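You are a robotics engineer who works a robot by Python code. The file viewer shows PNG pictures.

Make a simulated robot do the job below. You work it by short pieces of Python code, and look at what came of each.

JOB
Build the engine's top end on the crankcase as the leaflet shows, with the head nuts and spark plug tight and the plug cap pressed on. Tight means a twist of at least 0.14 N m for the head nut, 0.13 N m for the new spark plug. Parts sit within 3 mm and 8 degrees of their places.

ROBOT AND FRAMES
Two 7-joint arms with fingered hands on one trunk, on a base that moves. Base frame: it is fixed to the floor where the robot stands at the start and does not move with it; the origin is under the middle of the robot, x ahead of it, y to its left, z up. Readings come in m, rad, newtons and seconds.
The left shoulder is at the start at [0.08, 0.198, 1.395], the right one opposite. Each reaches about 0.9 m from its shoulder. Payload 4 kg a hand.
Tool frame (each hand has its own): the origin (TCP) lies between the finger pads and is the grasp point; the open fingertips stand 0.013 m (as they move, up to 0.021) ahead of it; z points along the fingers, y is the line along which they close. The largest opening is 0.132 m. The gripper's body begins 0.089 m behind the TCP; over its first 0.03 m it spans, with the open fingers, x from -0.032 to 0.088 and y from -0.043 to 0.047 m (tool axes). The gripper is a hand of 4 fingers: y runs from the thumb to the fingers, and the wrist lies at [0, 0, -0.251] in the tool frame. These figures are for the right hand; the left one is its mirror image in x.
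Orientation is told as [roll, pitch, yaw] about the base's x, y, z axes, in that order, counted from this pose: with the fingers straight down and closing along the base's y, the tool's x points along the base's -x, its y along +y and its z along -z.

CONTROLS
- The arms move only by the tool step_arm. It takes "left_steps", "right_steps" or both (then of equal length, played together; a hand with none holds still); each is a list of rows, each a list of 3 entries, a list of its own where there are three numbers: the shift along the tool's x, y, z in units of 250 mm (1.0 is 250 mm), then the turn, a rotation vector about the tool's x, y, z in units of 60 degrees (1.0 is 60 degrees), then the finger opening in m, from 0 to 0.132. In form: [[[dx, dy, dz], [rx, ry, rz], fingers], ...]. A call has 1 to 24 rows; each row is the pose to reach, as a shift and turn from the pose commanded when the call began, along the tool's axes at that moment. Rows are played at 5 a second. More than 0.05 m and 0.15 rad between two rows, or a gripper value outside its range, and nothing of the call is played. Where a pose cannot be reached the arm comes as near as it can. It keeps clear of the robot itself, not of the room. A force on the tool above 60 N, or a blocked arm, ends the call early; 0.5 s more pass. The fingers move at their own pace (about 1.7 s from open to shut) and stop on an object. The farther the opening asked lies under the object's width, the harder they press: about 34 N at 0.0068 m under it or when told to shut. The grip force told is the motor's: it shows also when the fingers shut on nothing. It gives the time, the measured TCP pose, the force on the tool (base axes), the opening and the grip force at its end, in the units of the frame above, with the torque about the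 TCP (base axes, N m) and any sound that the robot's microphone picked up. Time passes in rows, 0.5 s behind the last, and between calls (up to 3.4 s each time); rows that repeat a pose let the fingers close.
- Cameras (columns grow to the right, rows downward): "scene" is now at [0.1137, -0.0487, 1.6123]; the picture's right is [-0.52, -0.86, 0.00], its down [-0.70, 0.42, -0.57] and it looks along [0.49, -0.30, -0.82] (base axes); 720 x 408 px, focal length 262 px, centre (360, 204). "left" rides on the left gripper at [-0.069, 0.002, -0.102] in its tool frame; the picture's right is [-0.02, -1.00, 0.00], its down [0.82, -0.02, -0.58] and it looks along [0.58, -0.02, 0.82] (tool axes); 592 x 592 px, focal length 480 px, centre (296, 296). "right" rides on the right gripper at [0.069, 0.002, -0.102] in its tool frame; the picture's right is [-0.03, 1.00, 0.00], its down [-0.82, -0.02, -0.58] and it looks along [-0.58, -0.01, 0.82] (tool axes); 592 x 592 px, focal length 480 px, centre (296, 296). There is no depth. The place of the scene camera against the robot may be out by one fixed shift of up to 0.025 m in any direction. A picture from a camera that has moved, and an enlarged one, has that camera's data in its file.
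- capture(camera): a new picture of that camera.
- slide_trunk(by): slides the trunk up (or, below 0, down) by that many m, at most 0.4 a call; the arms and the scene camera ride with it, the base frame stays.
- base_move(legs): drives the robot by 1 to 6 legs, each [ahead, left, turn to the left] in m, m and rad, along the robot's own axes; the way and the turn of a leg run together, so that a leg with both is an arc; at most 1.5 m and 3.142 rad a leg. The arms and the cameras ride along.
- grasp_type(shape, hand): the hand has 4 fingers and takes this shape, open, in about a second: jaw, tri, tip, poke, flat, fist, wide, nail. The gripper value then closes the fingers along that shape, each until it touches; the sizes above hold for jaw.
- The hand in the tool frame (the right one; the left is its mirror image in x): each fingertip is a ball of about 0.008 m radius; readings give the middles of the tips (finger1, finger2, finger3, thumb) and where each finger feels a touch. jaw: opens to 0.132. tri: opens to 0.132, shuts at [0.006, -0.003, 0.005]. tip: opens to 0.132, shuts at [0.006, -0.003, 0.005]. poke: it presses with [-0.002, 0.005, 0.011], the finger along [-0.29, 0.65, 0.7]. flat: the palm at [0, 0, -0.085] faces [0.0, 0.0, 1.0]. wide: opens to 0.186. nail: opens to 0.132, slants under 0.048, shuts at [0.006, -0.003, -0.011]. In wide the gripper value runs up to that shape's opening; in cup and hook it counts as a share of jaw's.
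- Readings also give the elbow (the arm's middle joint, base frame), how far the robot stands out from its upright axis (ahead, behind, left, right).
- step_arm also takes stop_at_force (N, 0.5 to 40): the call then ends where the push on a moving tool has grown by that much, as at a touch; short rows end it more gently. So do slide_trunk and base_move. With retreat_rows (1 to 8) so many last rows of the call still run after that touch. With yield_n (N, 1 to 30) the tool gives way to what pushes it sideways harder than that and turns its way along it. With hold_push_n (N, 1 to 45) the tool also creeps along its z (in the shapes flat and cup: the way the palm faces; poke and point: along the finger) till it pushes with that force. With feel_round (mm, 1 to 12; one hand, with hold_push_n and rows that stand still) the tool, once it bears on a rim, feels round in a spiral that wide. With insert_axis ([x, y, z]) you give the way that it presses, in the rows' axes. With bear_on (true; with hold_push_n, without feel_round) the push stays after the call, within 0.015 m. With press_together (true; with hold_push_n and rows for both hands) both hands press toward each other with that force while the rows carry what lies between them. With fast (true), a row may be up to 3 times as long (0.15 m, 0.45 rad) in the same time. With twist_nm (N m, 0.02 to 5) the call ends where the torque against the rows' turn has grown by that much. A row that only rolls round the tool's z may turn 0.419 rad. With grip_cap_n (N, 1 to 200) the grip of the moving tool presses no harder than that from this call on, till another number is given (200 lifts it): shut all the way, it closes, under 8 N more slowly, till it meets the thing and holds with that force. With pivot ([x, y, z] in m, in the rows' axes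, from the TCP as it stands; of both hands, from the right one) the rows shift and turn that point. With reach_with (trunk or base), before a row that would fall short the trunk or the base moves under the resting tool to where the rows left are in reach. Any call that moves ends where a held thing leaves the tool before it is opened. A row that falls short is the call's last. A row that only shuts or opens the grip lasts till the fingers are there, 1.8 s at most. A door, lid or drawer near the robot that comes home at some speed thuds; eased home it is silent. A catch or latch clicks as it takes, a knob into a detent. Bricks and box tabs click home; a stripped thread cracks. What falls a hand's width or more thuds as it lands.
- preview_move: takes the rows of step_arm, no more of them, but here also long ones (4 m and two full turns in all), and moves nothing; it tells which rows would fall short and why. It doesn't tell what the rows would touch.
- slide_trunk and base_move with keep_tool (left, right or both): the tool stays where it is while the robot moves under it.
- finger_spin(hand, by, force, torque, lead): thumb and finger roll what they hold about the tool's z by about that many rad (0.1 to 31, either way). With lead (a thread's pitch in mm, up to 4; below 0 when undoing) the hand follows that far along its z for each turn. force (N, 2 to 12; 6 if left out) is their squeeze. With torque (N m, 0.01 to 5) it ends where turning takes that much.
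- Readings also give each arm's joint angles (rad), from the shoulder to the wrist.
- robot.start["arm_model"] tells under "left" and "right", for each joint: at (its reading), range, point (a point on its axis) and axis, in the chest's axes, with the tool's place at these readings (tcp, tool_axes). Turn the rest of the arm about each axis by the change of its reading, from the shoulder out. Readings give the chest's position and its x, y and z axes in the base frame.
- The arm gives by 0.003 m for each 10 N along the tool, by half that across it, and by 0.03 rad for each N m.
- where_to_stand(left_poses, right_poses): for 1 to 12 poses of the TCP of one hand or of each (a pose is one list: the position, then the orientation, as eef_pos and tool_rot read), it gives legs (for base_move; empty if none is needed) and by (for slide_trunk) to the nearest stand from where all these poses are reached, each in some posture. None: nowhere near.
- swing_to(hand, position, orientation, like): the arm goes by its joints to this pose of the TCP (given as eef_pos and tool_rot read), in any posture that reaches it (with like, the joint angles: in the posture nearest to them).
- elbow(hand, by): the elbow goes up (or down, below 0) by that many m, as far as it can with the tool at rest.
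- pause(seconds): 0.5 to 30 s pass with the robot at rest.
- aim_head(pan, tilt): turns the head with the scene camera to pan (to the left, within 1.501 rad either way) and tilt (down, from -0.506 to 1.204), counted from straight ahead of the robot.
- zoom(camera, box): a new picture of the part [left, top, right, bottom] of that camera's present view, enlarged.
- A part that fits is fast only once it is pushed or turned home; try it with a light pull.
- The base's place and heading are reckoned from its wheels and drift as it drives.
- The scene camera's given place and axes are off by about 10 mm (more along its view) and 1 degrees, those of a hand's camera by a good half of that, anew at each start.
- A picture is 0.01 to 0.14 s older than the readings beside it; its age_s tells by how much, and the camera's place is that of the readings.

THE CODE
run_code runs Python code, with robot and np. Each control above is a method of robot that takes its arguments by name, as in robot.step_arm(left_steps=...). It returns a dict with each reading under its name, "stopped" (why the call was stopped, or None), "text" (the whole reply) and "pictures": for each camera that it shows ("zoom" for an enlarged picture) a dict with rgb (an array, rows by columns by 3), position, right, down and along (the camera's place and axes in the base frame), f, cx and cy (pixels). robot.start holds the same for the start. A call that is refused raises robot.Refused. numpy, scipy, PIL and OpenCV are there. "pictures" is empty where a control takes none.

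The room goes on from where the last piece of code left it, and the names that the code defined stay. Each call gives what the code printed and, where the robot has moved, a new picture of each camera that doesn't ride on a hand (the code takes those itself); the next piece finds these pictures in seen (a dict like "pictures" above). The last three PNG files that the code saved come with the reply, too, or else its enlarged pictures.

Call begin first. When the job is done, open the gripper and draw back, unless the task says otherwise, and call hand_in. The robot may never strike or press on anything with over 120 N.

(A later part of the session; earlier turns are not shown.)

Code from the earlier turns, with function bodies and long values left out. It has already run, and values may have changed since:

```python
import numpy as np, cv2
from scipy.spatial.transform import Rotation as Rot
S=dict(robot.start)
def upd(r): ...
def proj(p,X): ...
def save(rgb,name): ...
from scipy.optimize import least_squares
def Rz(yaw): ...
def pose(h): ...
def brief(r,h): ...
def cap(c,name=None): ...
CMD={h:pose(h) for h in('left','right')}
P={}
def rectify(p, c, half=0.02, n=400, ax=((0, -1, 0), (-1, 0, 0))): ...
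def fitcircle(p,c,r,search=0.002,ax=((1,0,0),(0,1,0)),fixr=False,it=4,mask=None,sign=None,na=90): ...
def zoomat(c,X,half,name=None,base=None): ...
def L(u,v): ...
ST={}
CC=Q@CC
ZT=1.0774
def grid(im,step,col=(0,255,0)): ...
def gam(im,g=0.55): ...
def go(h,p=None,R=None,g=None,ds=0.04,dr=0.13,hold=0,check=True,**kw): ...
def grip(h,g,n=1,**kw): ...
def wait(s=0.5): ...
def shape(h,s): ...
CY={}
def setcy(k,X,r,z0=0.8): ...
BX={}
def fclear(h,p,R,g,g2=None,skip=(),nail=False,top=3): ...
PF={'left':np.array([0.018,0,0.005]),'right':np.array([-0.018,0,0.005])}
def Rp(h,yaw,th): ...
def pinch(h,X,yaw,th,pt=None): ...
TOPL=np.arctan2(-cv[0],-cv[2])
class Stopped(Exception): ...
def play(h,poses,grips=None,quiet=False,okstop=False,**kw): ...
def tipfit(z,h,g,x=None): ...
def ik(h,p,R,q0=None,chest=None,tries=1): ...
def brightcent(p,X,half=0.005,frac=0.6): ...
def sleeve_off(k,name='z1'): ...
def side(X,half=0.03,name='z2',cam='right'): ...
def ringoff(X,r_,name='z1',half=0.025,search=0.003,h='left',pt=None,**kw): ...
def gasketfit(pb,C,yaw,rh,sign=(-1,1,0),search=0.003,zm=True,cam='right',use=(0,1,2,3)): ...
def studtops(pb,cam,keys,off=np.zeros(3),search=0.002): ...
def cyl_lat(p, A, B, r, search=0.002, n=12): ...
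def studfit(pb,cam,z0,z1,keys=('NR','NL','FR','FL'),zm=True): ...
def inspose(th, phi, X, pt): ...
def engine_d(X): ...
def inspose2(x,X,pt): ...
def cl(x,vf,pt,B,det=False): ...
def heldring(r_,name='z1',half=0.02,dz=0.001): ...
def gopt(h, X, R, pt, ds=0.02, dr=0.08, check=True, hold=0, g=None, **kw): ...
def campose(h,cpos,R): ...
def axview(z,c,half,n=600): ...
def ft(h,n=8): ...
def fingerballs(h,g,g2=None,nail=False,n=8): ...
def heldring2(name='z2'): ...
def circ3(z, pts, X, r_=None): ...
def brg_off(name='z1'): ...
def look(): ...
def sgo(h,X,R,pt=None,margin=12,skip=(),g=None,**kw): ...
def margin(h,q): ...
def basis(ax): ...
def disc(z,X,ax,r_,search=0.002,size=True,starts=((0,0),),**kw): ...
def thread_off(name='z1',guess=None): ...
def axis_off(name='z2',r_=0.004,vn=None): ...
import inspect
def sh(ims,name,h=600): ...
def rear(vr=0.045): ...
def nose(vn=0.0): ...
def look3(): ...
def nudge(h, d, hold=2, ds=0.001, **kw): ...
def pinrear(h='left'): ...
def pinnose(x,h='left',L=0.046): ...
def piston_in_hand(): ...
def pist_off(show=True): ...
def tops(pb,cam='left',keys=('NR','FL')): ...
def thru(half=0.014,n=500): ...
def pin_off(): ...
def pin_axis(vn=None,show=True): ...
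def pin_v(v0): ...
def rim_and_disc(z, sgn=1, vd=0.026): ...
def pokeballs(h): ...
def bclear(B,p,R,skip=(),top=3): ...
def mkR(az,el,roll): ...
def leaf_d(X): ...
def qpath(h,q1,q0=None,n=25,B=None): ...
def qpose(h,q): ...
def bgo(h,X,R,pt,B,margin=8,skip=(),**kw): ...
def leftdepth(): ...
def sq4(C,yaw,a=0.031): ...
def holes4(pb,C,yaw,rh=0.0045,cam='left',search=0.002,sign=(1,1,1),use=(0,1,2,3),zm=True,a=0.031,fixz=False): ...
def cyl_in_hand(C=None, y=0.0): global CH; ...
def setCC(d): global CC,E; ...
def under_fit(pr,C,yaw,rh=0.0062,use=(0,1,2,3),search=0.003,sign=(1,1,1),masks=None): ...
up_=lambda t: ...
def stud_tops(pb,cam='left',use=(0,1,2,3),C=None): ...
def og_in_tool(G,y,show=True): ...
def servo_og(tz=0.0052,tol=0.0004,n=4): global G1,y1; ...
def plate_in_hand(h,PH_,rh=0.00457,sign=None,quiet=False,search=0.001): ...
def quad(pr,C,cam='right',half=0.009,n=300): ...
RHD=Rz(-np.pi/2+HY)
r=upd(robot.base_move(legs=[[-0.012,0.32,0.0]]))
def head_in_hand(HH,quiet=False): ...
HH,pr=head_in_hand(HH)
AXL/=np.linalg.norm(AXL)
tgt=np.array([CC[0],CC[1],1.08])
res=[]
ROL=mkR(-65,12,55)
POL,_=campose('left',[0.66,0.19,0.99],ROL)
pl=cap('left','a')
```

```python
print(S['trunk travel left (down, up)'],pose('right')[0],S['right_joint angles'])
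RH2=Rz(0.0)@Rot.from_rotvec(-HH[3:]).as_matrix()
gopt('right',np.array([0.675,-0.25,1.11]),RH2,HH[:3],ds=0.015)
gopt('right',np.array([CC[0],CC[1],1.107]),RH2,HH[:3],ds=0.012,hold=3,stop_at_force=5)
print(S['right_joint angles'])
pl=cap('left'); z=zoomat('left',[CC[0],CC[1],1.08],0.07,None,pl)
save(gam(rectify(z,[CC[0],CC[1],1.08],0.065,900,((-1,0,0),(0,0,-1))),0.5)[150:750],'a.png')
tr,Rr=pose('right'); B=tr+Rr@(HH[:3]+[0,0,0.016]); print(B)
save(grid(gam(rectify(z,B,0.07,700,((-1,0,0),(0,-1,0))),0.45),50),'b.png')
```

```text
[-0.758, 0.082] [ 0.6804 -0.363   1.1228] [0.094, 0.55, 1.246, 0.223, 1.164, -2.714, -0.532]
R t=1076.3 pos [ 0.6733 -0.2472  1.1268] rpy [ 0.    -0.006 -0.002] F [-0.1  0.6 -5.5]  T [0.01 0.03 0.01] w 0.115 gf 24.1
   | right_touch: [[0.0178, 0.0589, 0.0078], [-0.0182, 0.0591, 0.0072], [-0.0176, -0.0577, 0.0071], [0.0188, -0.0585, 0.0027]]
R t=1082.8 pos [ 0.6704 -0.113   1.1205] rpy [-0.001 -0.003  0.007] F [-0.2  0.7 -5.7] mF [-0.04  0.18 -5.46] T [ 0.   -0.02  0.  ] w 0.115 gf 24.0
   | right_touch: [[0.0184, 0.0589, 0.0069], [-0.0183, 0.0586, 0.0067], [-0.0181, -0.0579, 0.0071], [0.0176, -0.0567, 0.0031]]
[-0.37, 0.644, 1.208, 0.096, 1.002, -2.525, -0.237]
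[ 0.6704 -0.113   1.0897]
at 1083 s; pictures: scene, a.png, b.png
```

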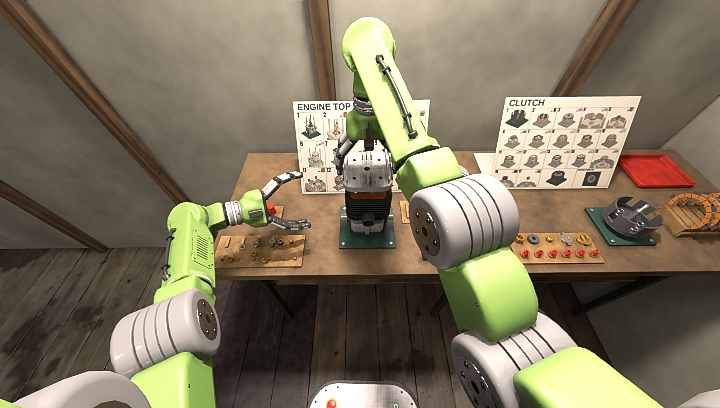

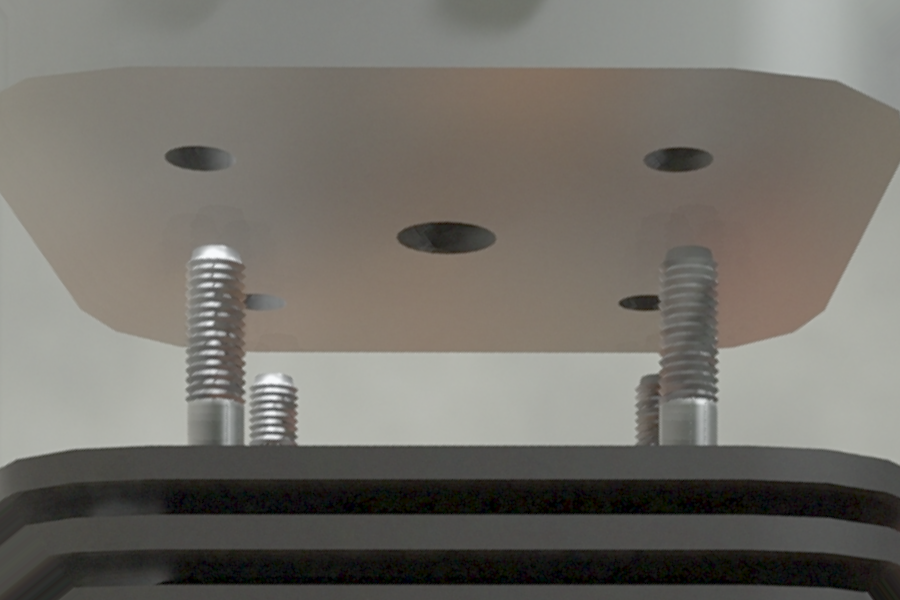

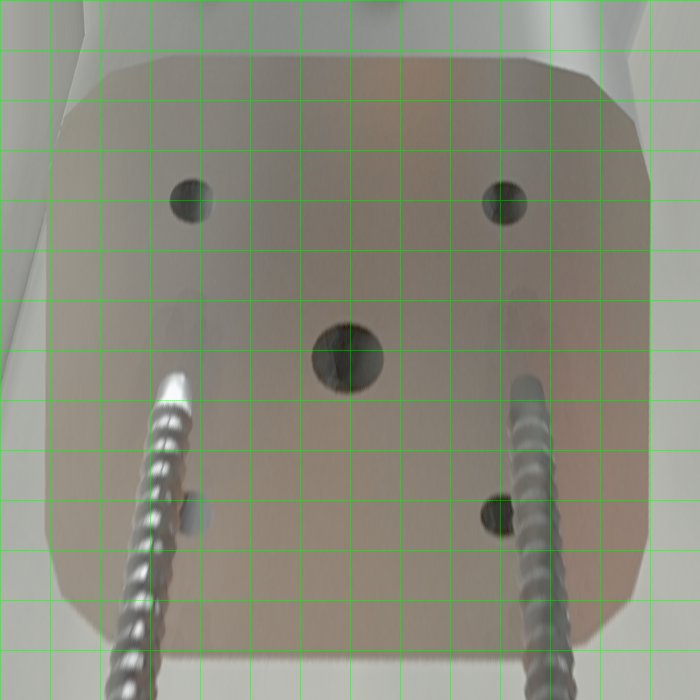

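```python
def head_off():
    pl=cap('left'); tr,Rr=pose('right'); B=tr+Rr@(HH[:3]+[0,0,0.0155]); global DB
    ms=[np.array([-0.031,0.031,0]),np.array([0.031,0.031,0]),np.zeros(3),np.array([-0.031,-0.031,0])]; ob=[]; rs=[]
    for m in ms:
        X=B+DB+m; rh=0.00457 if m.any() else 0.0072; z=zoomat('left',X,0.012,None,pl); mk=(lambda t:np.cos(t)>-0.2) if m[1]<0 else None
        c,rr,e=fitcircle(z,X,rh,0.0025,fixr=True,mask=mk); c,rr,e=fitcircle(z,c,rh,0.0008,fixr=True,mask=mk); ob.append(proj(pl,c)); rs.append(round(float(e)*1e3,3))
    f=lambda x:np.concatenate([proj(pl,x[:3]+Rot.from_euler('z',x[3]).apply(m))-uv for m,uv in zip(ms,ob)])
    so=least_squares(f,[*(B+DB),0],x_scale=1e-3); C=so.x[:3]; DB=C-B
    A=[];b=[]
    for k,z0,z1 in(('NL',1.053,1.057),('FL',1.053,1.057),('FR',1.068,1.074)):
        X=ST[k]*[1,1,0]; z=zoomat('left',X+[0,0,1.06],0.016,None,pl); o,n_,q=cyl_lat(z,X+[0,0,z0],X+[0,0,z1],0.004 if k!='FR' else 0.0038,0.003); m=X-CC*[1,1,0]
        A.append([n_[0],n_[1],n_@np.array([-m[1],m[0],0])]); b.append(o)
    x=np.linalg.solve(np.array(A),np.array(b))
    print('holes',C.round(4),'yaw %.2f'%np.degrees(so.x[3]),'res %.2f'%np.abs(so.fun).max(),rs,'| studs',(x[:2]*1e3).round(2),'yaw %.2f'%np.degrees(x[2]))
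    d=np.array([CC[0]+x[0]-C[0],CC[1]+x[1]-C[1],0]); print('move by',(d*1e3).round(2))
    z=zoomat('left',[CC[0],CC[1],1.075],0.055,None,pl)
    save(gam(rectify(z,[CC[0],CC[1],1.08],0.05,1000,((-1,0,0),(0,0,-1))),0.5)[250:750],'a.png')
    return d,x[2]-so.x[3],C,x
DB=np.array([0.0005,-0.0012,0]); d,dy,C,x=head_off(); d,dy,C,x=head_off()
```

```text
holes [ 0.6708 -0.1125  1.0889] yaw 0.33 res 0.08 [0.029, 0.024, 0.065, 0.028] | studs [  0.27 -15.8 ] yaw -0.27
move by [ -0.24 -15.74   0.  ]
holes [ 0.6708 -0.1125  1.0889] yaw 0.31 res 0.03 [0.025, 0.015, 0.036, 0.023] | studs [  0.27 -15.8 ] yaw -0.27
move by [ -0.24 -15.71   0.  ]
at 1083 s; pictures: a.png
```

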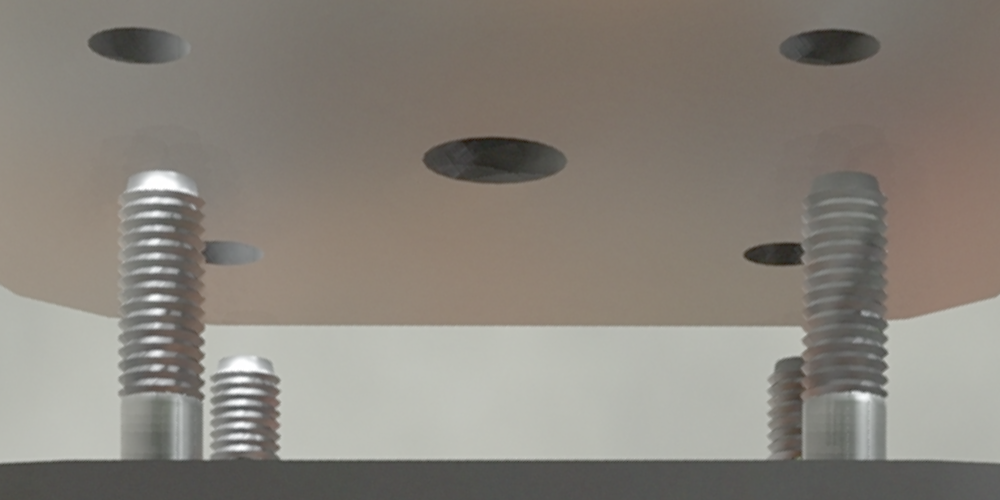

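```python
setCC(np.array([0.6708-0.0016-CC[0],-0.1125-0.003-CC[1]]))
src=inspect.getsource(head_off).replace("0.004 if k!='FR' else 0.0038,0.003)","0.004 if k!='FR' else 0.0038,0.0011)")
exec(src)
r=nudge('right',[-0.0016,-0.003,-0.008],ds=0.002,hold=3,stop_at_force=3)
d,dy,C,x=head_off(); d,dy,C,x=head_off()
```

```text
CC [ 0.6692 -0.1155  1.0774]
R t=1084.6 pos [ 0.6681 -0.1163  1.1137] rpy [-0.001 -0.003  0.007] F [ 0.2  0.3 -5.5] mF [ 0.3   0.04 -5.63] T [0.03 0.01 0.03] w 0.115 gf 24.3
   | right_touch: [[0.0185, 0.0591, 0.0064], [-0.018, 0.0588, 0.0076], [-0.0173, -0.0578, 0.0067], [0.0187, -0.0581, 0.0026]]
holes [ 0.6691 -0.116   1.0814] yaw 0.37 res 0.03 [0.021, 0.022, 0.068, 0.026] | studs [ 0.85 -7.12] yaw 0.64
move by [ 0.99 -6.61  0.  ]
holes [ 0.6691 -0.1161  1.0814] yaw 0.33 res 0.03 [0.022, 0.019, 0.032, 0.025] | studs [ 0.85 -7.12] yaw 0.64
move by [ 1.   -6.56  0.  ]
at 1085 s; pictures: scene, a.png
```

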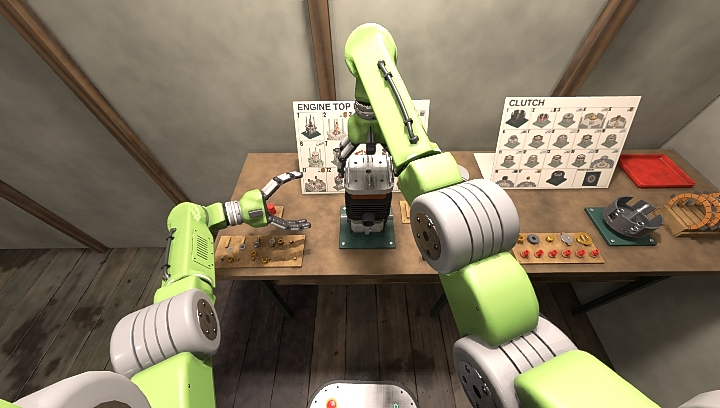

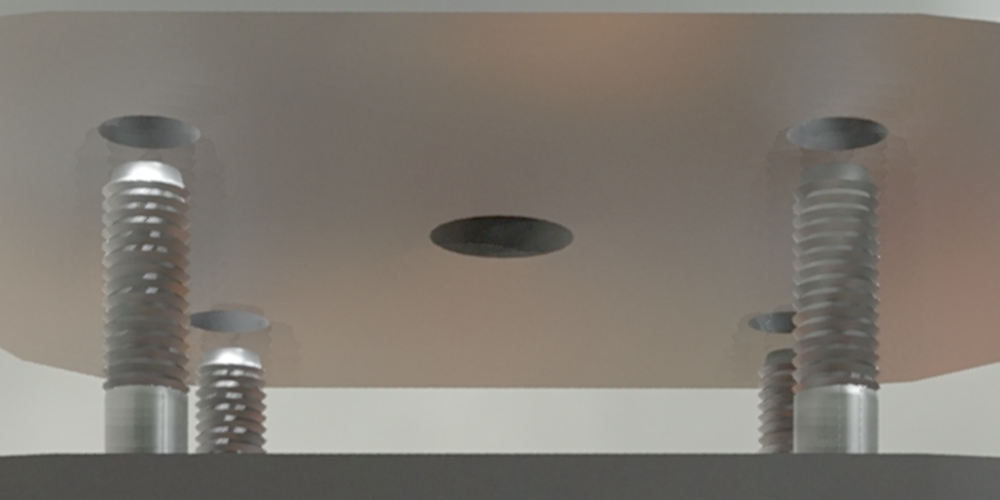

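```python
r=nudge('right',[0.0001,0.0004,0],hold=1,quiet=True)
r=nudge('right',[0,0,-0.012],ds=0.001,hold=2,stop_at_force=3)
def lview():
    pl=cap('left'); z=zoomat('left',[CC[0],CC[1]+0.04,1.05],0.07,None,pl)
    return grid(gam(rectify(z,[CC[0],CC[1]+0.06,1.05],0.05,1000,((-1,0,0),(0,0,-1))),0.5)[250:750],50)
i0=lview()
if not r['stopped']:
    r=nudge('right',[0,0,-0.017],ds=0.0015,hold=2,stop_at_force=3)
i1=lview(); save(np.vstack([i0,i1]),'a.png')
tr,Rr=pose('right'); print(tr+Rr@(HH[:3]+[0,0,0.0155]))
```

```text
R t=1088.1 pos [ 0.6701 -0.1167  1.1015] rpy [-0.    -0.003  0.005] F [-0.3  1.1 -5.7] mF [ 0.25  0.38 -5.42] T [ 0.04  0.02 -0.01] w 0.115 gf 23.8
   | right_touch: [[0.0189, 0.0589, 0.0061], [-0.0177, 0.0592, 0.0071], [-0.0183, -0.0581, 0.007], [0.0177, -0.0575, 0.0036]]
R t=1091.1 pos [ 0.6706 -0.1155  1.0846] rpy [-0.001 -0.003  0.007] F [-0.3  0.7 -6.3] mF [ 0.11 -0.17 -5.79] T [-0.01  0.01  0.02] w 0.115 gf 23.2
   | right_touch: [[0.0179, 0.0593, 0.0071], [-0.0182, 0.0582, 0.0069], [-0.018, -0.0583, 0.0071], [0.0178, -0.0575, 0.0034]]
[ 0.6707 -0.1155  1.0543]
at 1091 s; pictures: scene, a.png
```

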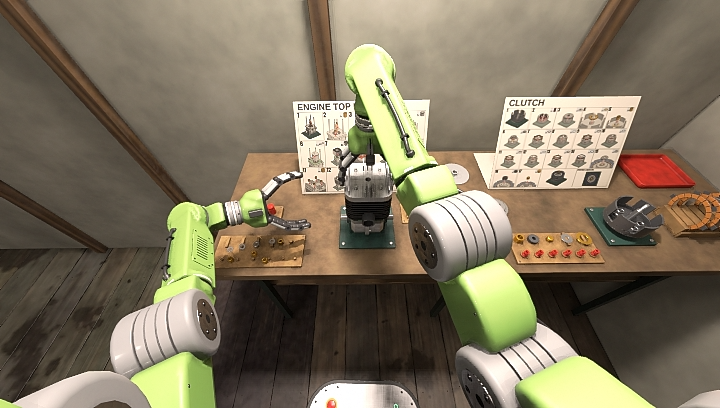

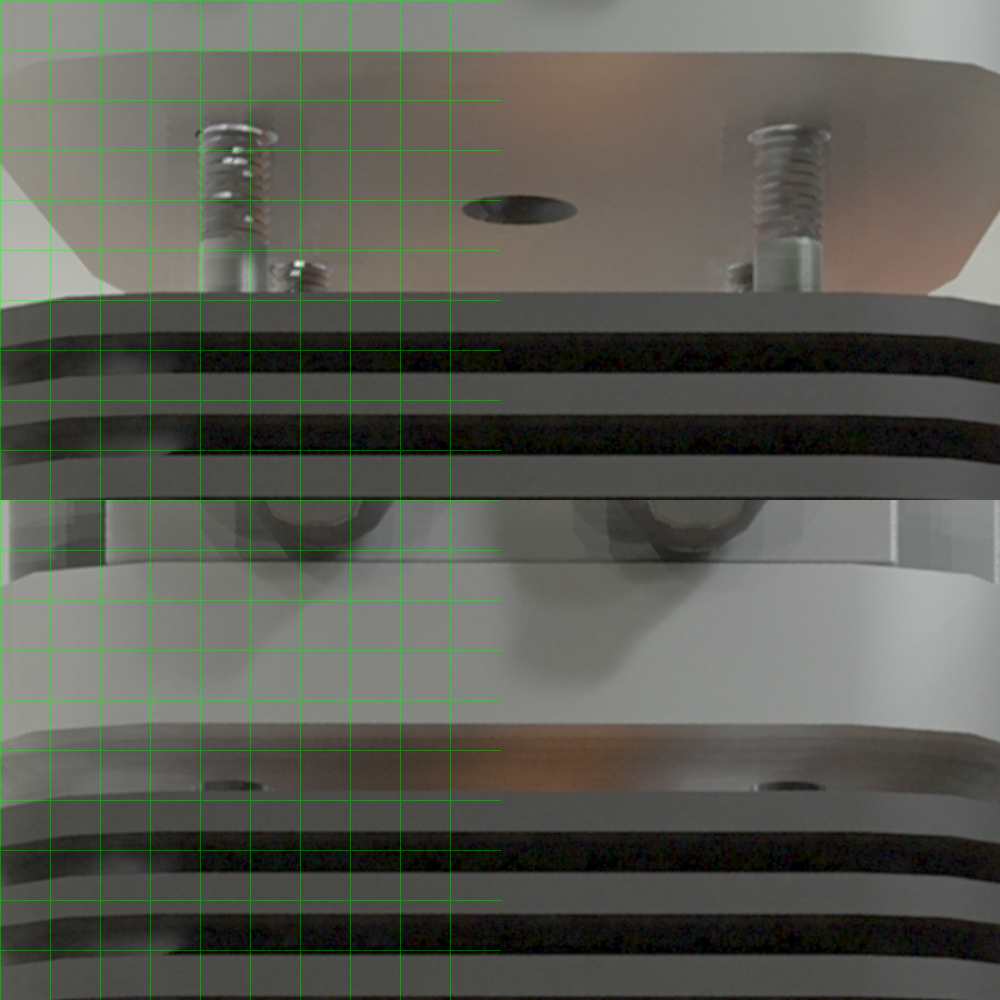

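```python
r=nudge('right',[0,0,-0.0023],ds=0.0006,hold=2,stop_at_force=3)
i0=lview()
r=play('right',[CMD['right']]*3,0.130)
i1=lview(); save(np.vstack([i0,i1]),'a.png')
r=nudge('right',[0,0,0.04],ds=0.005,hold=2,stop_at_force=3)
pr=cap('right','b'); print(r['text'][-200:])
```

```text
R t=1092.5 pos [ 0.6682 -0.1165  1.082 ] rpy [-0.    -0.003  0.005] F [-1.5  0.7 -5.1] mF [-0.41  1.12 -5.22] T [ 0.02 -0.01 -0.06] w 0.115 gf 23.5
   | right_touch: [[0.0183, 0.0587, 0.0072], [-0.018, 0.0584, 0.0071], [-0.0182, -0.0583, 0.0073], [0.0183, -0.058, 0.0027]]
R t=1094.1 pos [ 0.6682 -0.1173  1.0812] rpy [-0.001 -0.003  0.007] F [0.5 0.  0.3] mF [ 0.18  0.24 -2.02] T [ 0.01 -0.02 -0.02] w 0.1292 gf 0.1
R t=1096.3 pos [ 0.6681 -0.1158  1.1221] rpy [-0.001 -0.003  0.007] F [ 0.3  0.4 -0.6] mF [0.07 0.33 0.2 ] T [0.03 0.02 0.  ] w 0.1292 gf 0.0

chest position: [0.0528, -0.1088, 1.349]
chest axes: [[0.9655, -0.2606, -0.0027], [0.2606, 0.9655, -0.001], [0.0028, 0.0003, 1.0]]
head pan, tilt: [0.002, 0.902]
stops so far: 4, the hardest at 118 N
at 1096 s; pictures: scene, a.png, b.png
```

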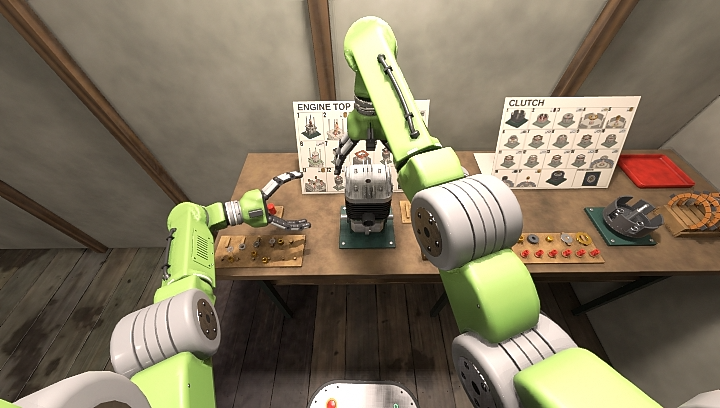

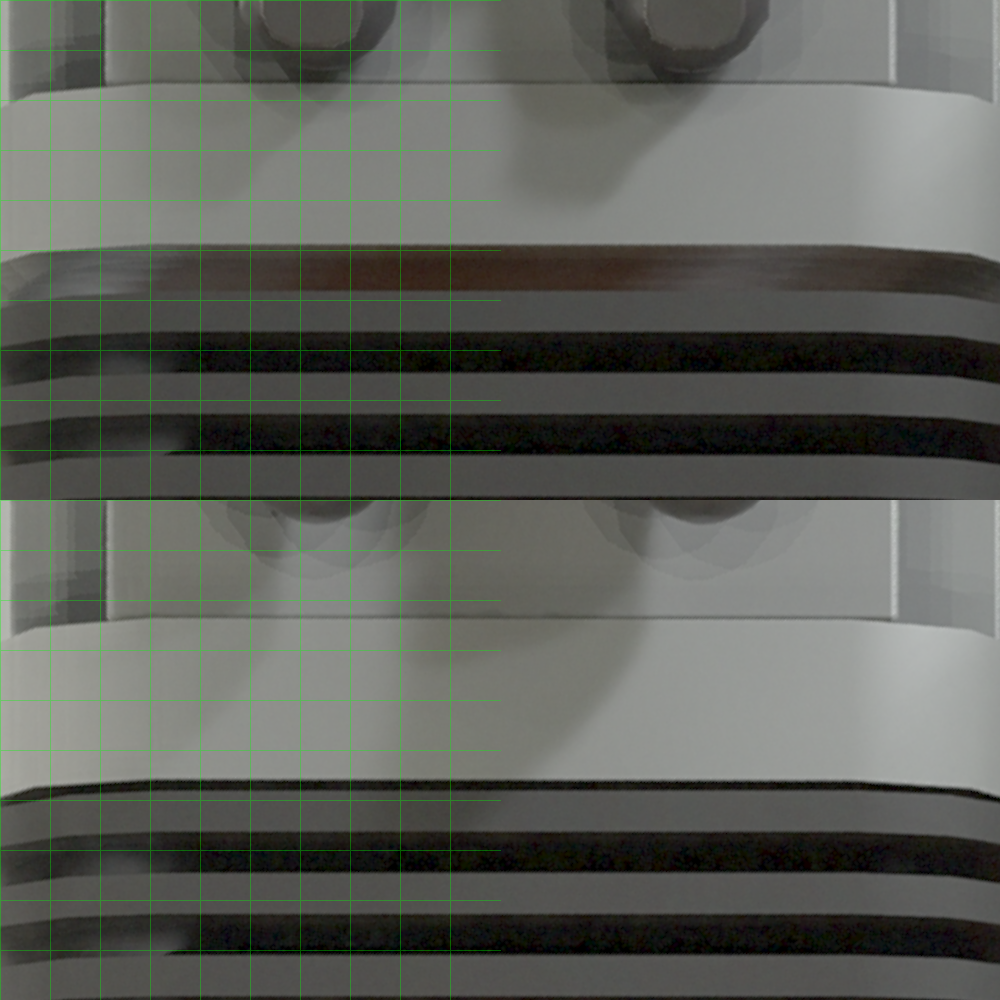

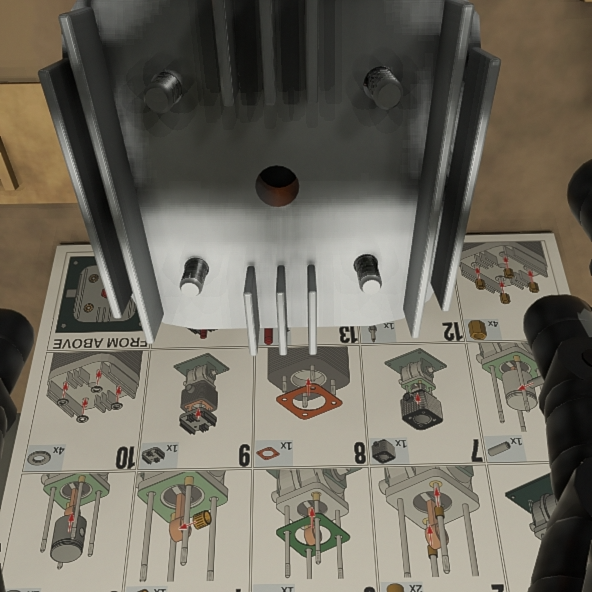

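```python
go('right',np.array([0.66,-0.40,1.125]),Rz(0.0),g=0.06,ds=0.03)
ZH=1.0637
def head_model():
    BX['cylinder']=([CC[0]-0.06,CC[1]-0.06,0.8],[CC[0]+0.06,CC[1]+0.06,ZH]); BX['port']=([CC[0]-0.095,CC[1]-0.017,0.8],[CC[0],CC[1]+0.017,1.015])
    for s in(-1,1):
        BX['finA%d'%s]=([CC[0]-0.052,CC[1]+s*0.0475-0.0015,1.0],[CC[0]+0.052,CC[1]+s*0.0475+0.0015,ZH+0.018])
        BX['finB%d'%s]=([CC[0]-0.040,CC[1]+s*0.057-0.0015,1.0],[CC[0]+0.040,CC[1]+s*0.057+0.0015,ZH+0.018])
        lo,hi=sorted([s*0.030,s*0.059]); BX['finC%d'%s]=([CC[0]+lo,CC[1]-0.0125,1.0],[CC[0]+hi,CC[1]+0.0125,ZH+0.018])
head_model()
tl,Rl=pose('left')
sgo('left',tl+[-0.02,0.06,0.08],Rl,margin=20)
sgo('left',np.array([0.64,0.12,1.14]),Rp('left',-1.3,0.8),margin=20)
RT=Rp('left',-np.pi/2,TOPL)
sgo('left',np.array([CC[0],CC[1],1.15]),RT,PF['left'],margin=20,g=0.11,hold=2)
print(S['left_joint angles'])
pl=cap('left','a')
Cs,ys=stud_tops(pl)
```

```text
R t=1098.8 pos [ 0.6609 -0.4023  1.1254] rpy [-0.002  0.    -0.   ] F [ 0.4  0.3 -0.9]  T [ 0.03 -0.   -0.03] w 0.0596 gf 0.0
L t=1100.2 pos [0.6354 0.1247 1.088 ] rpy [-1.312  0.599  0.578] F [-0.2 -0.5  0.2]  T [ 0.01 -0.01  0.01] w 0.1209 gf 0.1
L t=1104.8 pos [0.64   0.1195 1.1389] rpy [ 0.004 -0.802 -1.301] F [-0.2  0.4 -0.2]  T [0.01 0.03 0.  ] w 0.1209 gf 0.0
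L t=1107.4 pos [ 0.6677 -0.1263  1.1651] rpy [ 0.003 -0.666 -1.572] F [-0.6 -0.4 -0.5] mF [ 0.12 -0.36 -0.13] T [ 0.03 -0.01 -0.02] w 0.1088 gf 0.0
[-0.105, 0.389, 1.216, 0.515, 1.667, -2.468, 1.414]
stud tops: C [ 0.6687 -0.1162  1.0784] yaw -0.39 deg res px [-0.02 -0.01  0.02  0.01  0.01  0.01 -0.01 -0.01] r [2.98, 2.98, 2.99, 2.98]
at 1107 s; pictures: scene, a.png
```

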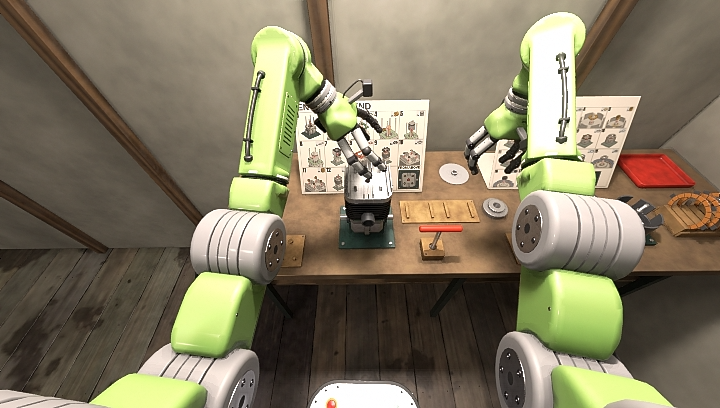

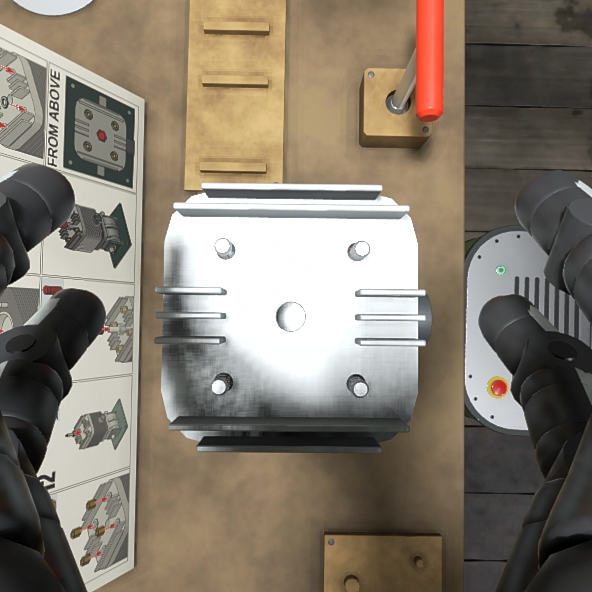

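```python
setCC(Cs-CC); 
for k,X in zip(('NR','NL','FR','FL'),sq4(np.array([CC[0],CC[1],ZT]),ys*0.7)): ST[k]=X
head_model(); print(ST)
sgo('left',np.array([0.63,0.10,1.13]),Rp('left',-1.2,TOPL),PF['left'],margin=20)
sgo('left',np.array([0.585,0.22,0.97]),Rp('left',-np.pi/2,TOPL),PF['left'],margin=20,hold=2)
print(S['left_joint angles'])
pl=cap('left','a'); save(grid(rectify(pl,[0.585,0.225,0.866],0.11,1100),50)[270:830],'b.png')
```

```text
CC [ 0.6687 -0.1162  1.0774]
{'NR': array([ 0.6375, -0.147 ,  1.0774]), 'NL': array([ 0.6378, -0.085 ,  1.0774]), 'FR': array([ 0.6995, -0.1473,  1.0774]), 'FL': array([ 0.6998, -0.0853,  1.0774])}
L t=1109.5 pos [0.6366 0.0898 1.1446] rpy [ 0.    -0.663 -1.206] F [-0.5  0.4  0.1]  T [-0.01  0.06  0.  ] w 0.1088 gf 0.1
L t=1111.8 pos [0.5836 0.2079 0.9846] rpy [-0.008 -0.668 -1.562] F [-0.3 -0.2  0. ] mF [-0.12  0.06 -0.27] T [0.   0.   0.01] w 0.1088 gf 0.1
[0.593, 0.106, 1.211, 0.382, 1.765, -2.695, 0.771]
at 1112 s; pictures: scene, a.png, b.png
```

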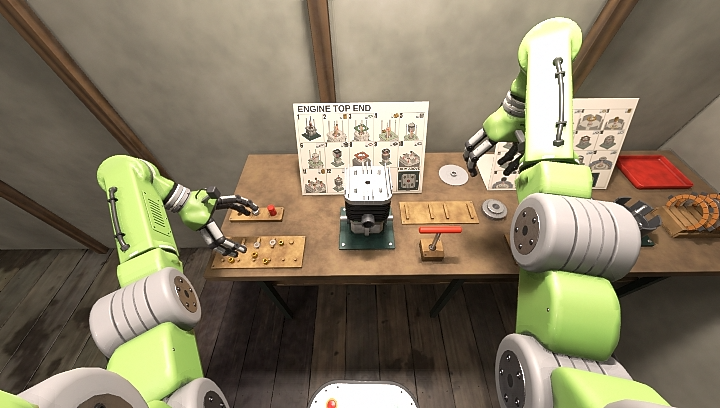

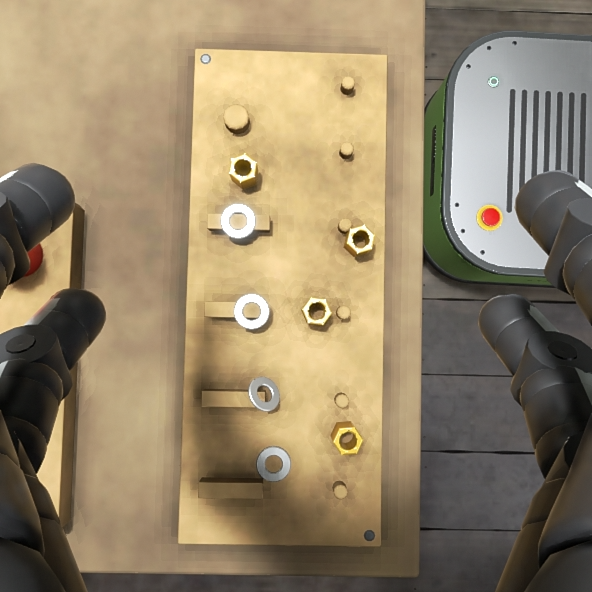

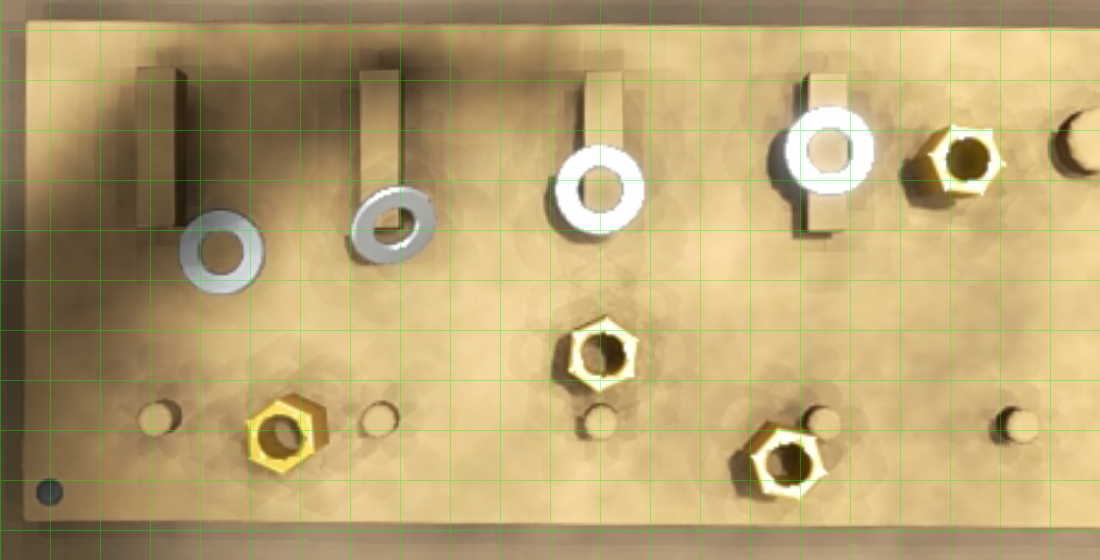

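```python
dd=[]
for k,r0 in(('w3',0.009),('w4',0.009),('w1',0.009)):
    X=P[k]+[0.002,-0.002,0]; z=zoomat('left',X,0.016,None,pl); c,rr,e=fitcircle(z,X,r0,0.002,fixr=True); c,rr,e=fitcircle(z,c,r0,0.0006)
    c2,r2,e2=fitcircle(z,c,0.0044,0.0008); print(k,c,'r %.2f in %.2f'%(rr*1e3,r2*1e3),(c-P[k])*1e3); dd.append(c-P[k])
dB=np.mean(dd,0)*[1,1,0]; print(dB)
for k in list(P):
    if k not in('ringNL','ringFR'): P[k]=P[k]+dB
for k in list(CY):
    if not k.startswith('st'): x,y,r_,z0,z1=CY[k]; CY[k]=(x+dB[0],y+dB[1],r_,z0,z1)
for k in('bar0','bar1','bar2','bar3','rack'): BX[k]=(np.array(BX[k][0])+dB,np.array(BX[k][1])+dB)
BX['board']=([0.535+dB[0],0.077+dB[1],0.8],[0.635+dB[0],0.337+dB[1],0.8576])
for k in ST:
    best=[]
    for th in (20,25,30,35,40):
        for yaw in np.radians(np.arange(-180,1,15)):
            p,R=pinch('left',[ST[k][0],ST[k][1],1.0765],yaw,np.radians(th))
            c=min(fclear('left',p,R,g,g,skip=('st'+k,),top=1)[0] for g in(0.0145,0.021))
            best.append((c[0],c[1],th,round(np.degrees(yaw))))
    best.sort(reverse=True); print(k,best[:8])
```

```text
w3 [0.603  0.215  0.8671] r 8.50 in 4.88 [ 1.801  -2.1425  0.    ]
w4 [0.6108 0.1692 0.8672] r 8.51 in 4.87 [ 1.6952 -2.2886  0.    ]
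w1 [0.5907 0.2925 0.8592] r 8.80 in 4.54 [ 1.7741 -2.5285  0.    ]
[ 0.0018 -0.0023  0.    ]
NR [(3.1, 'finC-1', 40, -90), (3.1, 'cylinder', 35, -90), (2.9, 'cylinder', 30, -90), (2.8, 'cylinder', 25, -90), (2.4, 'finA-1', 35, -75), (2.4, 'finA-1', 30, -75), (2.1, 'finA-1', 40, -75), (1.4, 'finB-1', 20, -90)]
NL [(2.1, 'finA1', 30, -90), (1.1, 'finA1', 35, -90), (0.0, 'finC-1', 25, -90), (-0.1, 'finA1', 40, -90), (-1.0, 'finC-1', 20, -90), (-1.3, 'finA1', 20, -105), (-2.1, 'finA1', 25, -105), (-2.6, 'finA1', 20, -75)]
FR [(3.3, 'finC1', 40, -90), (3.1, 'cylinder', 35, -90), (2.9, 'cylinder', 30, -90), (2.8, 'cylinder', 25, -90), (2.1, 'finA-1', 35, -105), (2.1, 'finA-1', 30, -105), (1.8, 'finA-1', 40, -105), (1.6, 'finB-1', 20, -90)]
FL [(2.4, 'finA1', 30, -90), (1.3, 'finA1', 35, -90), (0.1, 'finA1', 40, -90), (0.0, 'finC1', 25, -90), (-1.0, 'finC1', 20, -90), (-1.0, 'finA1', 20, -75), (-1.7, 'finA1', 25, -75), (-2.3, 'finA1', 20, -105)]
at 1112 s; pictures: 2373_zoom.png, 2374_zoom.png, 2375_zoom.png
```

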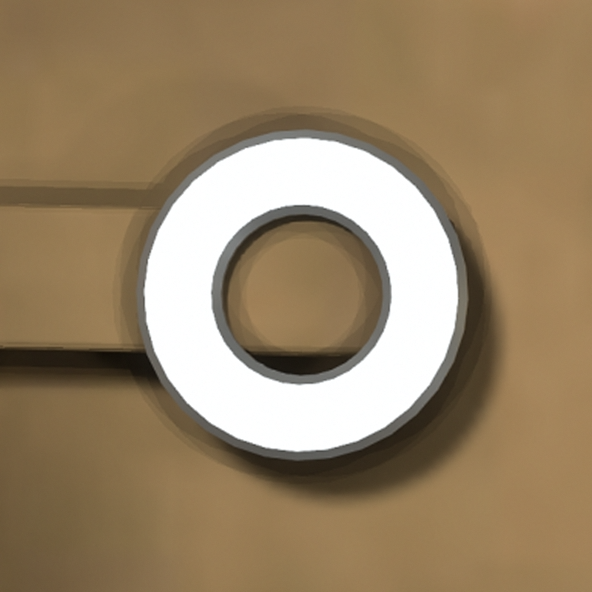

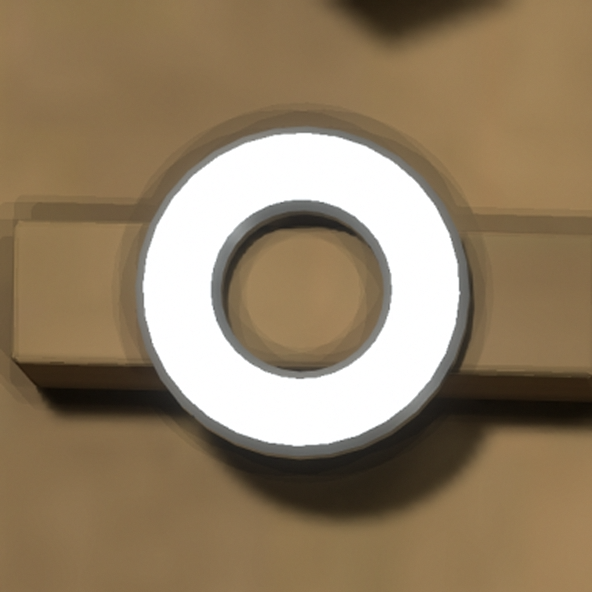

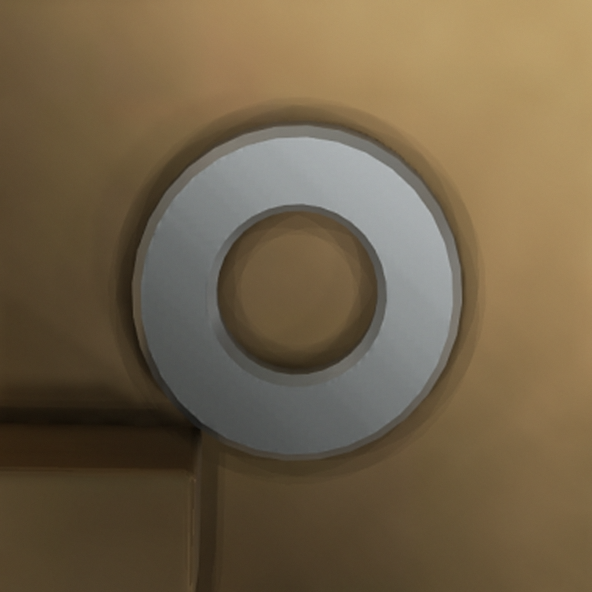

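```python
shape('left','tip'); CMD['left']=pose('left')
THW=np.radians(30); ZU=np.array([0,0,1.])
def wash_off(X,r0=0.0085,name='a',search=0.002,h='left',pt=None,**kw):
    pb=cap(h); z=zoomat(h,X,0.02,name,pb); tp,tR=z['tool']
    c,rr,e=fitcircle(z,X,r0,search,fixr=True,sign=(-1,-1,-1),**kw); c,rr,e=fitcircle(z,c,r0,0.0004,sign=(-1,-1,-1),**kw)
    c2=z['position']+(c-z['position'])*r0/rr; d=c2-(tp+tR@(PF[h] if pt is None else pt))
    print('washer',c2.round(4),'r %.2f e %.3f'%(rr*1e3,e*1e3),'off',(d*1e3).round(2)); return c2,d
RW=Rp('left',0,THW)
p,_=pinch('left',P['w3'],0,THW); print(fclear('left',p,RW,0.026,0.026,skip=('w3',),top=4),ik('left',p,RW))
sgo('left',P['w3']+[0,0,0.06],RW,PF['left'],margin=15,g=0.027)
sgo('left',P['w3']+[0,0,0.018],RW,PF['left'],margin=5,g=0.027,hold=2,ds=0.01)
print(S['left_joint angles'])
c,d=wash_off(P['w3'])
```

```text
[(-2.1, 'w2'), (-0.4, 'board'), (4.6, 'w4'), (6.4, 'bar1')] (np.float64(0.0001105535940353399), array([ 0.3696, -0.5051,  1.0952,  1.1319,  0.5952, -1.454 ,  1.635 ]))
L t=1116.8 pos [0.617  0.2161 0.9399] rpy [-0.    -0.53  -0.002] F [-0.3  0.2 -0.5]  T [ 0.02 -0.05 -0.01] w 0.0266 gf 0.0
L t=1118.2 pos [0.6157 0.2138 0.899 ] rpy [-0.    -0.518 -0.002] F [ 0.1 -0.4 -0.3] mF [ 0.16 -0.08 -0.45] T [ 0.    0.   -0.01] w 0.0266 gf 0.0
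[0.367, -0.59, 1.272, 1.042, 0.595, -1.461, 1.641]
washer [0.6032 0.2159 0.8683] r 8.57 e 0.008 off [  0.63   2.29 -17.65]
at 1118 s; pictures: scene, a.png
```

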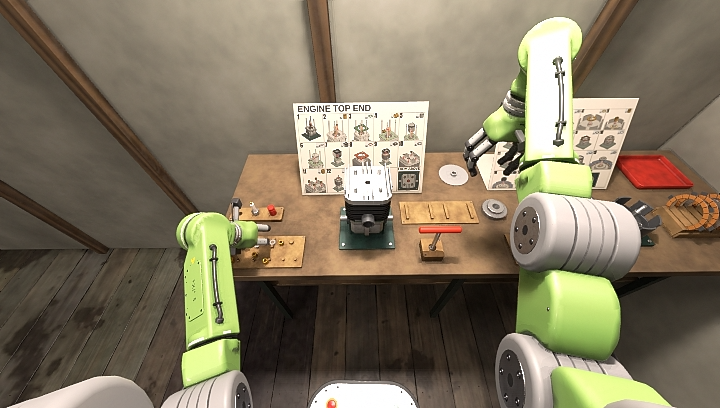

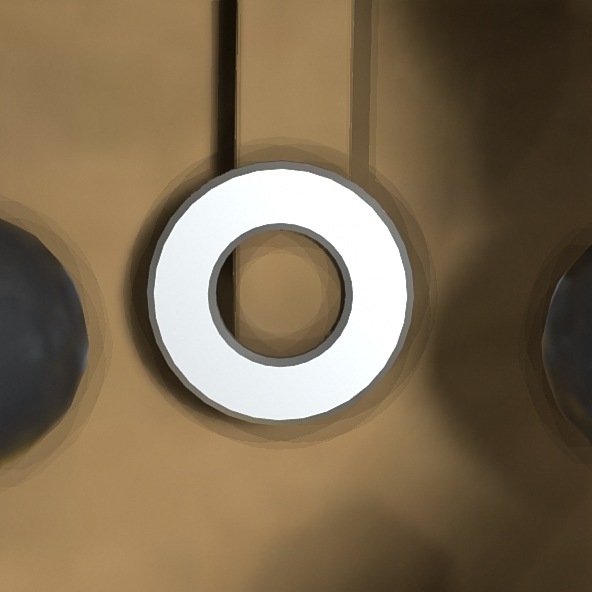

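```python
r=play('left',[CMD['left']]*1,0.023,quiet=True)
r=nudge('left',[d[0],d[1],d[2]+0.006],ds=0.003,hold=2,stop_at_force=2)
c,d=wash_off(c)
r=nudge('left',[d[0],d[1],d[2]+0.002],ds=0.001,hold=2,stop_at_force=1.5)
c,d=wash_off(c)
```

```text
L t=1120.3 pos [0.6162 0.216  0.8872] rpy [-0.    -0.518 -0.002] F [ 0.2 -0.1 -0.2] mF [ 0.29  0.1  -0.07] T [0.01 0.03 0.01] w 0.0224 gf 0.2
washer [0.6034 0.2156 0.868 ] r 8.49 e 0.006 off [ 0.67 -0.31 -5.7 ]
L t=1121.7 pos [0.6174 0.214  0.8832] rpy [-0.    -0.518 -0.002] F [-0.1 -0.3  0.1] mF [-0.43 -0.28  0.23] T [-0.03 -0.02 -0.04] w 0.0224 gf 0.0
washer [0.6043 0.2148 0.8671] r 8.44 e 0.008 off [ 0.22  0.74 -2.82]
at 1122 s; pictures: scene, a.png
```

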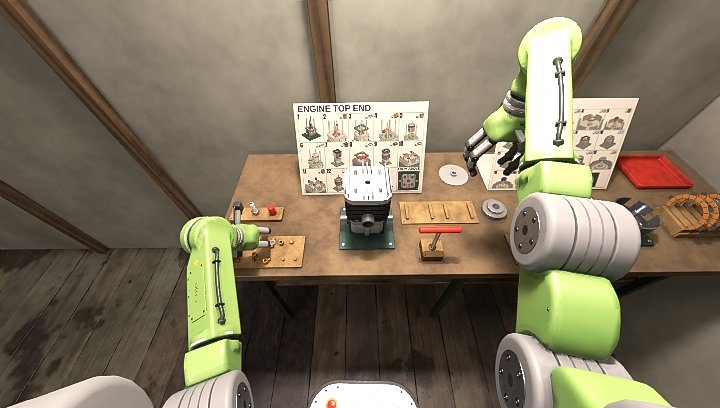

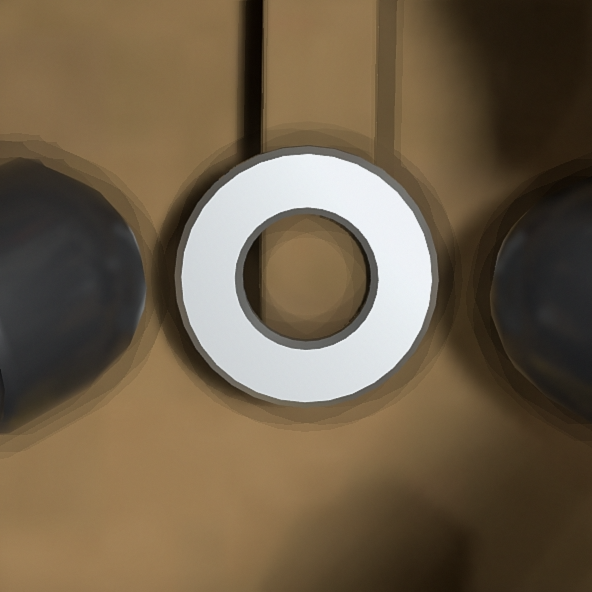

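```python
r=nudge('left',[d[0],d[1]*0.7,d[2]-0.0008],ds=0.0006,hold=2,stop_at_force=1.5)
c,d=wash_off(c); print(r['left_fingertips'])
```

```text
(cmd reset; err 0.0034 0.006)
L t=1123.7 pos [0.6168 0.2157 0.8823] rpy [-0.    -0.518 -0.002] F [ 0.1 -0.2 -0.2]  T [0.03 0.02 0.02] w 0.0225 gf 0.0
   | stopped in row 7 (left hand): the force on the tool changed by as much as was asked; the commanded pose now lies on the row's line, as far along as the tool got
washer [0.6035 0.2154 0.8682] r 8.57 e 0.006 off [ 0.08 -0.15 -0.9 ]
[[-0.0178, 0.0192, 0.0048], [0.0174, 0.0199, 0.005], [0.0171, -0.0196, 0.0053], [-0.0194, -0.0189, 0.0058]]
at 1124 s; pictures: scene, a.png
```

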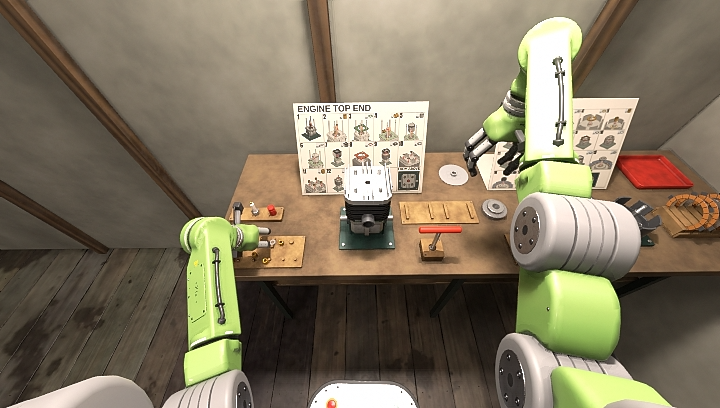

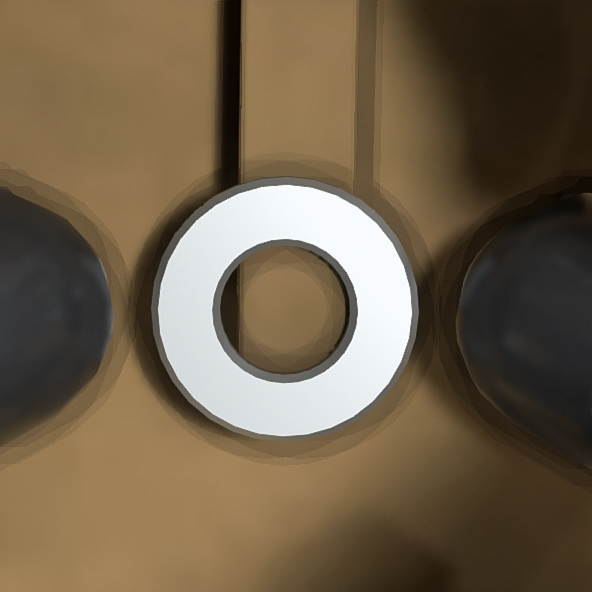

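```python
r=nudge('left',[0,0,-0.0008],ds=0.0004,hold=2)
r=play('left',[CMD['left']]*3,0.012,grip_cap_n=4); print(r['left_fingertips'])
c,d=wash_off(c,name=None); i0=zoomat('left',c,0.02)['rgb']
r=nudge('left',[0,0,0.008],ds=0.002,hold=2,okstop=True); print(r['left_fingertips'])
tl,Rl=pose('left'); i1=zoomat('left',tl+Rl@PF['left'],0.02)['rgb']; sh([i0,i1],'a')
```

```text
L t=1124.7 pos [0.6168 0.2157 0.8823] rpy [-0.    -0.518 -0.002] F [-0.7 -0.3  2.6] mF [-0.07 -0.22  1.67] T [0.04 0.01 0.02] w 0.0223 gf 0.0
   | left_touch: [-, [0.023, 0.0187, 0.014], [0.023, -0.0178, 0.0134], -]
L t=1126.0 pos [0.6166 0.2159 0.8824] rpy [-0.    -0.518 -0.002] F [-0.9  0.8  3.2] mF [0.   0.08 3.41] T [-0.02  0.01  0.  ] w 0.0116 gf 0.0
   | left_touch: [-, [0.0213, 0.0121, 0.0112], [0.0201, -0.0111, 0.0099], -]
[[-0.018, 0.0148, 0.0054], [0.0181, 0.0149, 0.006], [0.0188, -0.0148, 0.0059], [-0.0195, -0.0144, 0.006]]
washer [0.6037 0.2158 0.8677] r 8.47 e 0.006 off [ 0.61 -0.   -1.54]
L t=1127.4 pos [0.6162 0.2152 0.8885] rpy [-0.    -0.518 -0.002] F [-0.9 -0.1  0.2] mF [-0.09  0.21  0.29] T [-0.01 -0.01  0.02] w 0.012 gf 0.0
[[-0.018, 0.0148, 0.0054], [0.0184, 0.0139, 0.0052], [0.0179, -0.0131, 0.0046], [-0.0188, -0.0148, 0.006]]
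at 1127 s; pictures: scene, a.png
```

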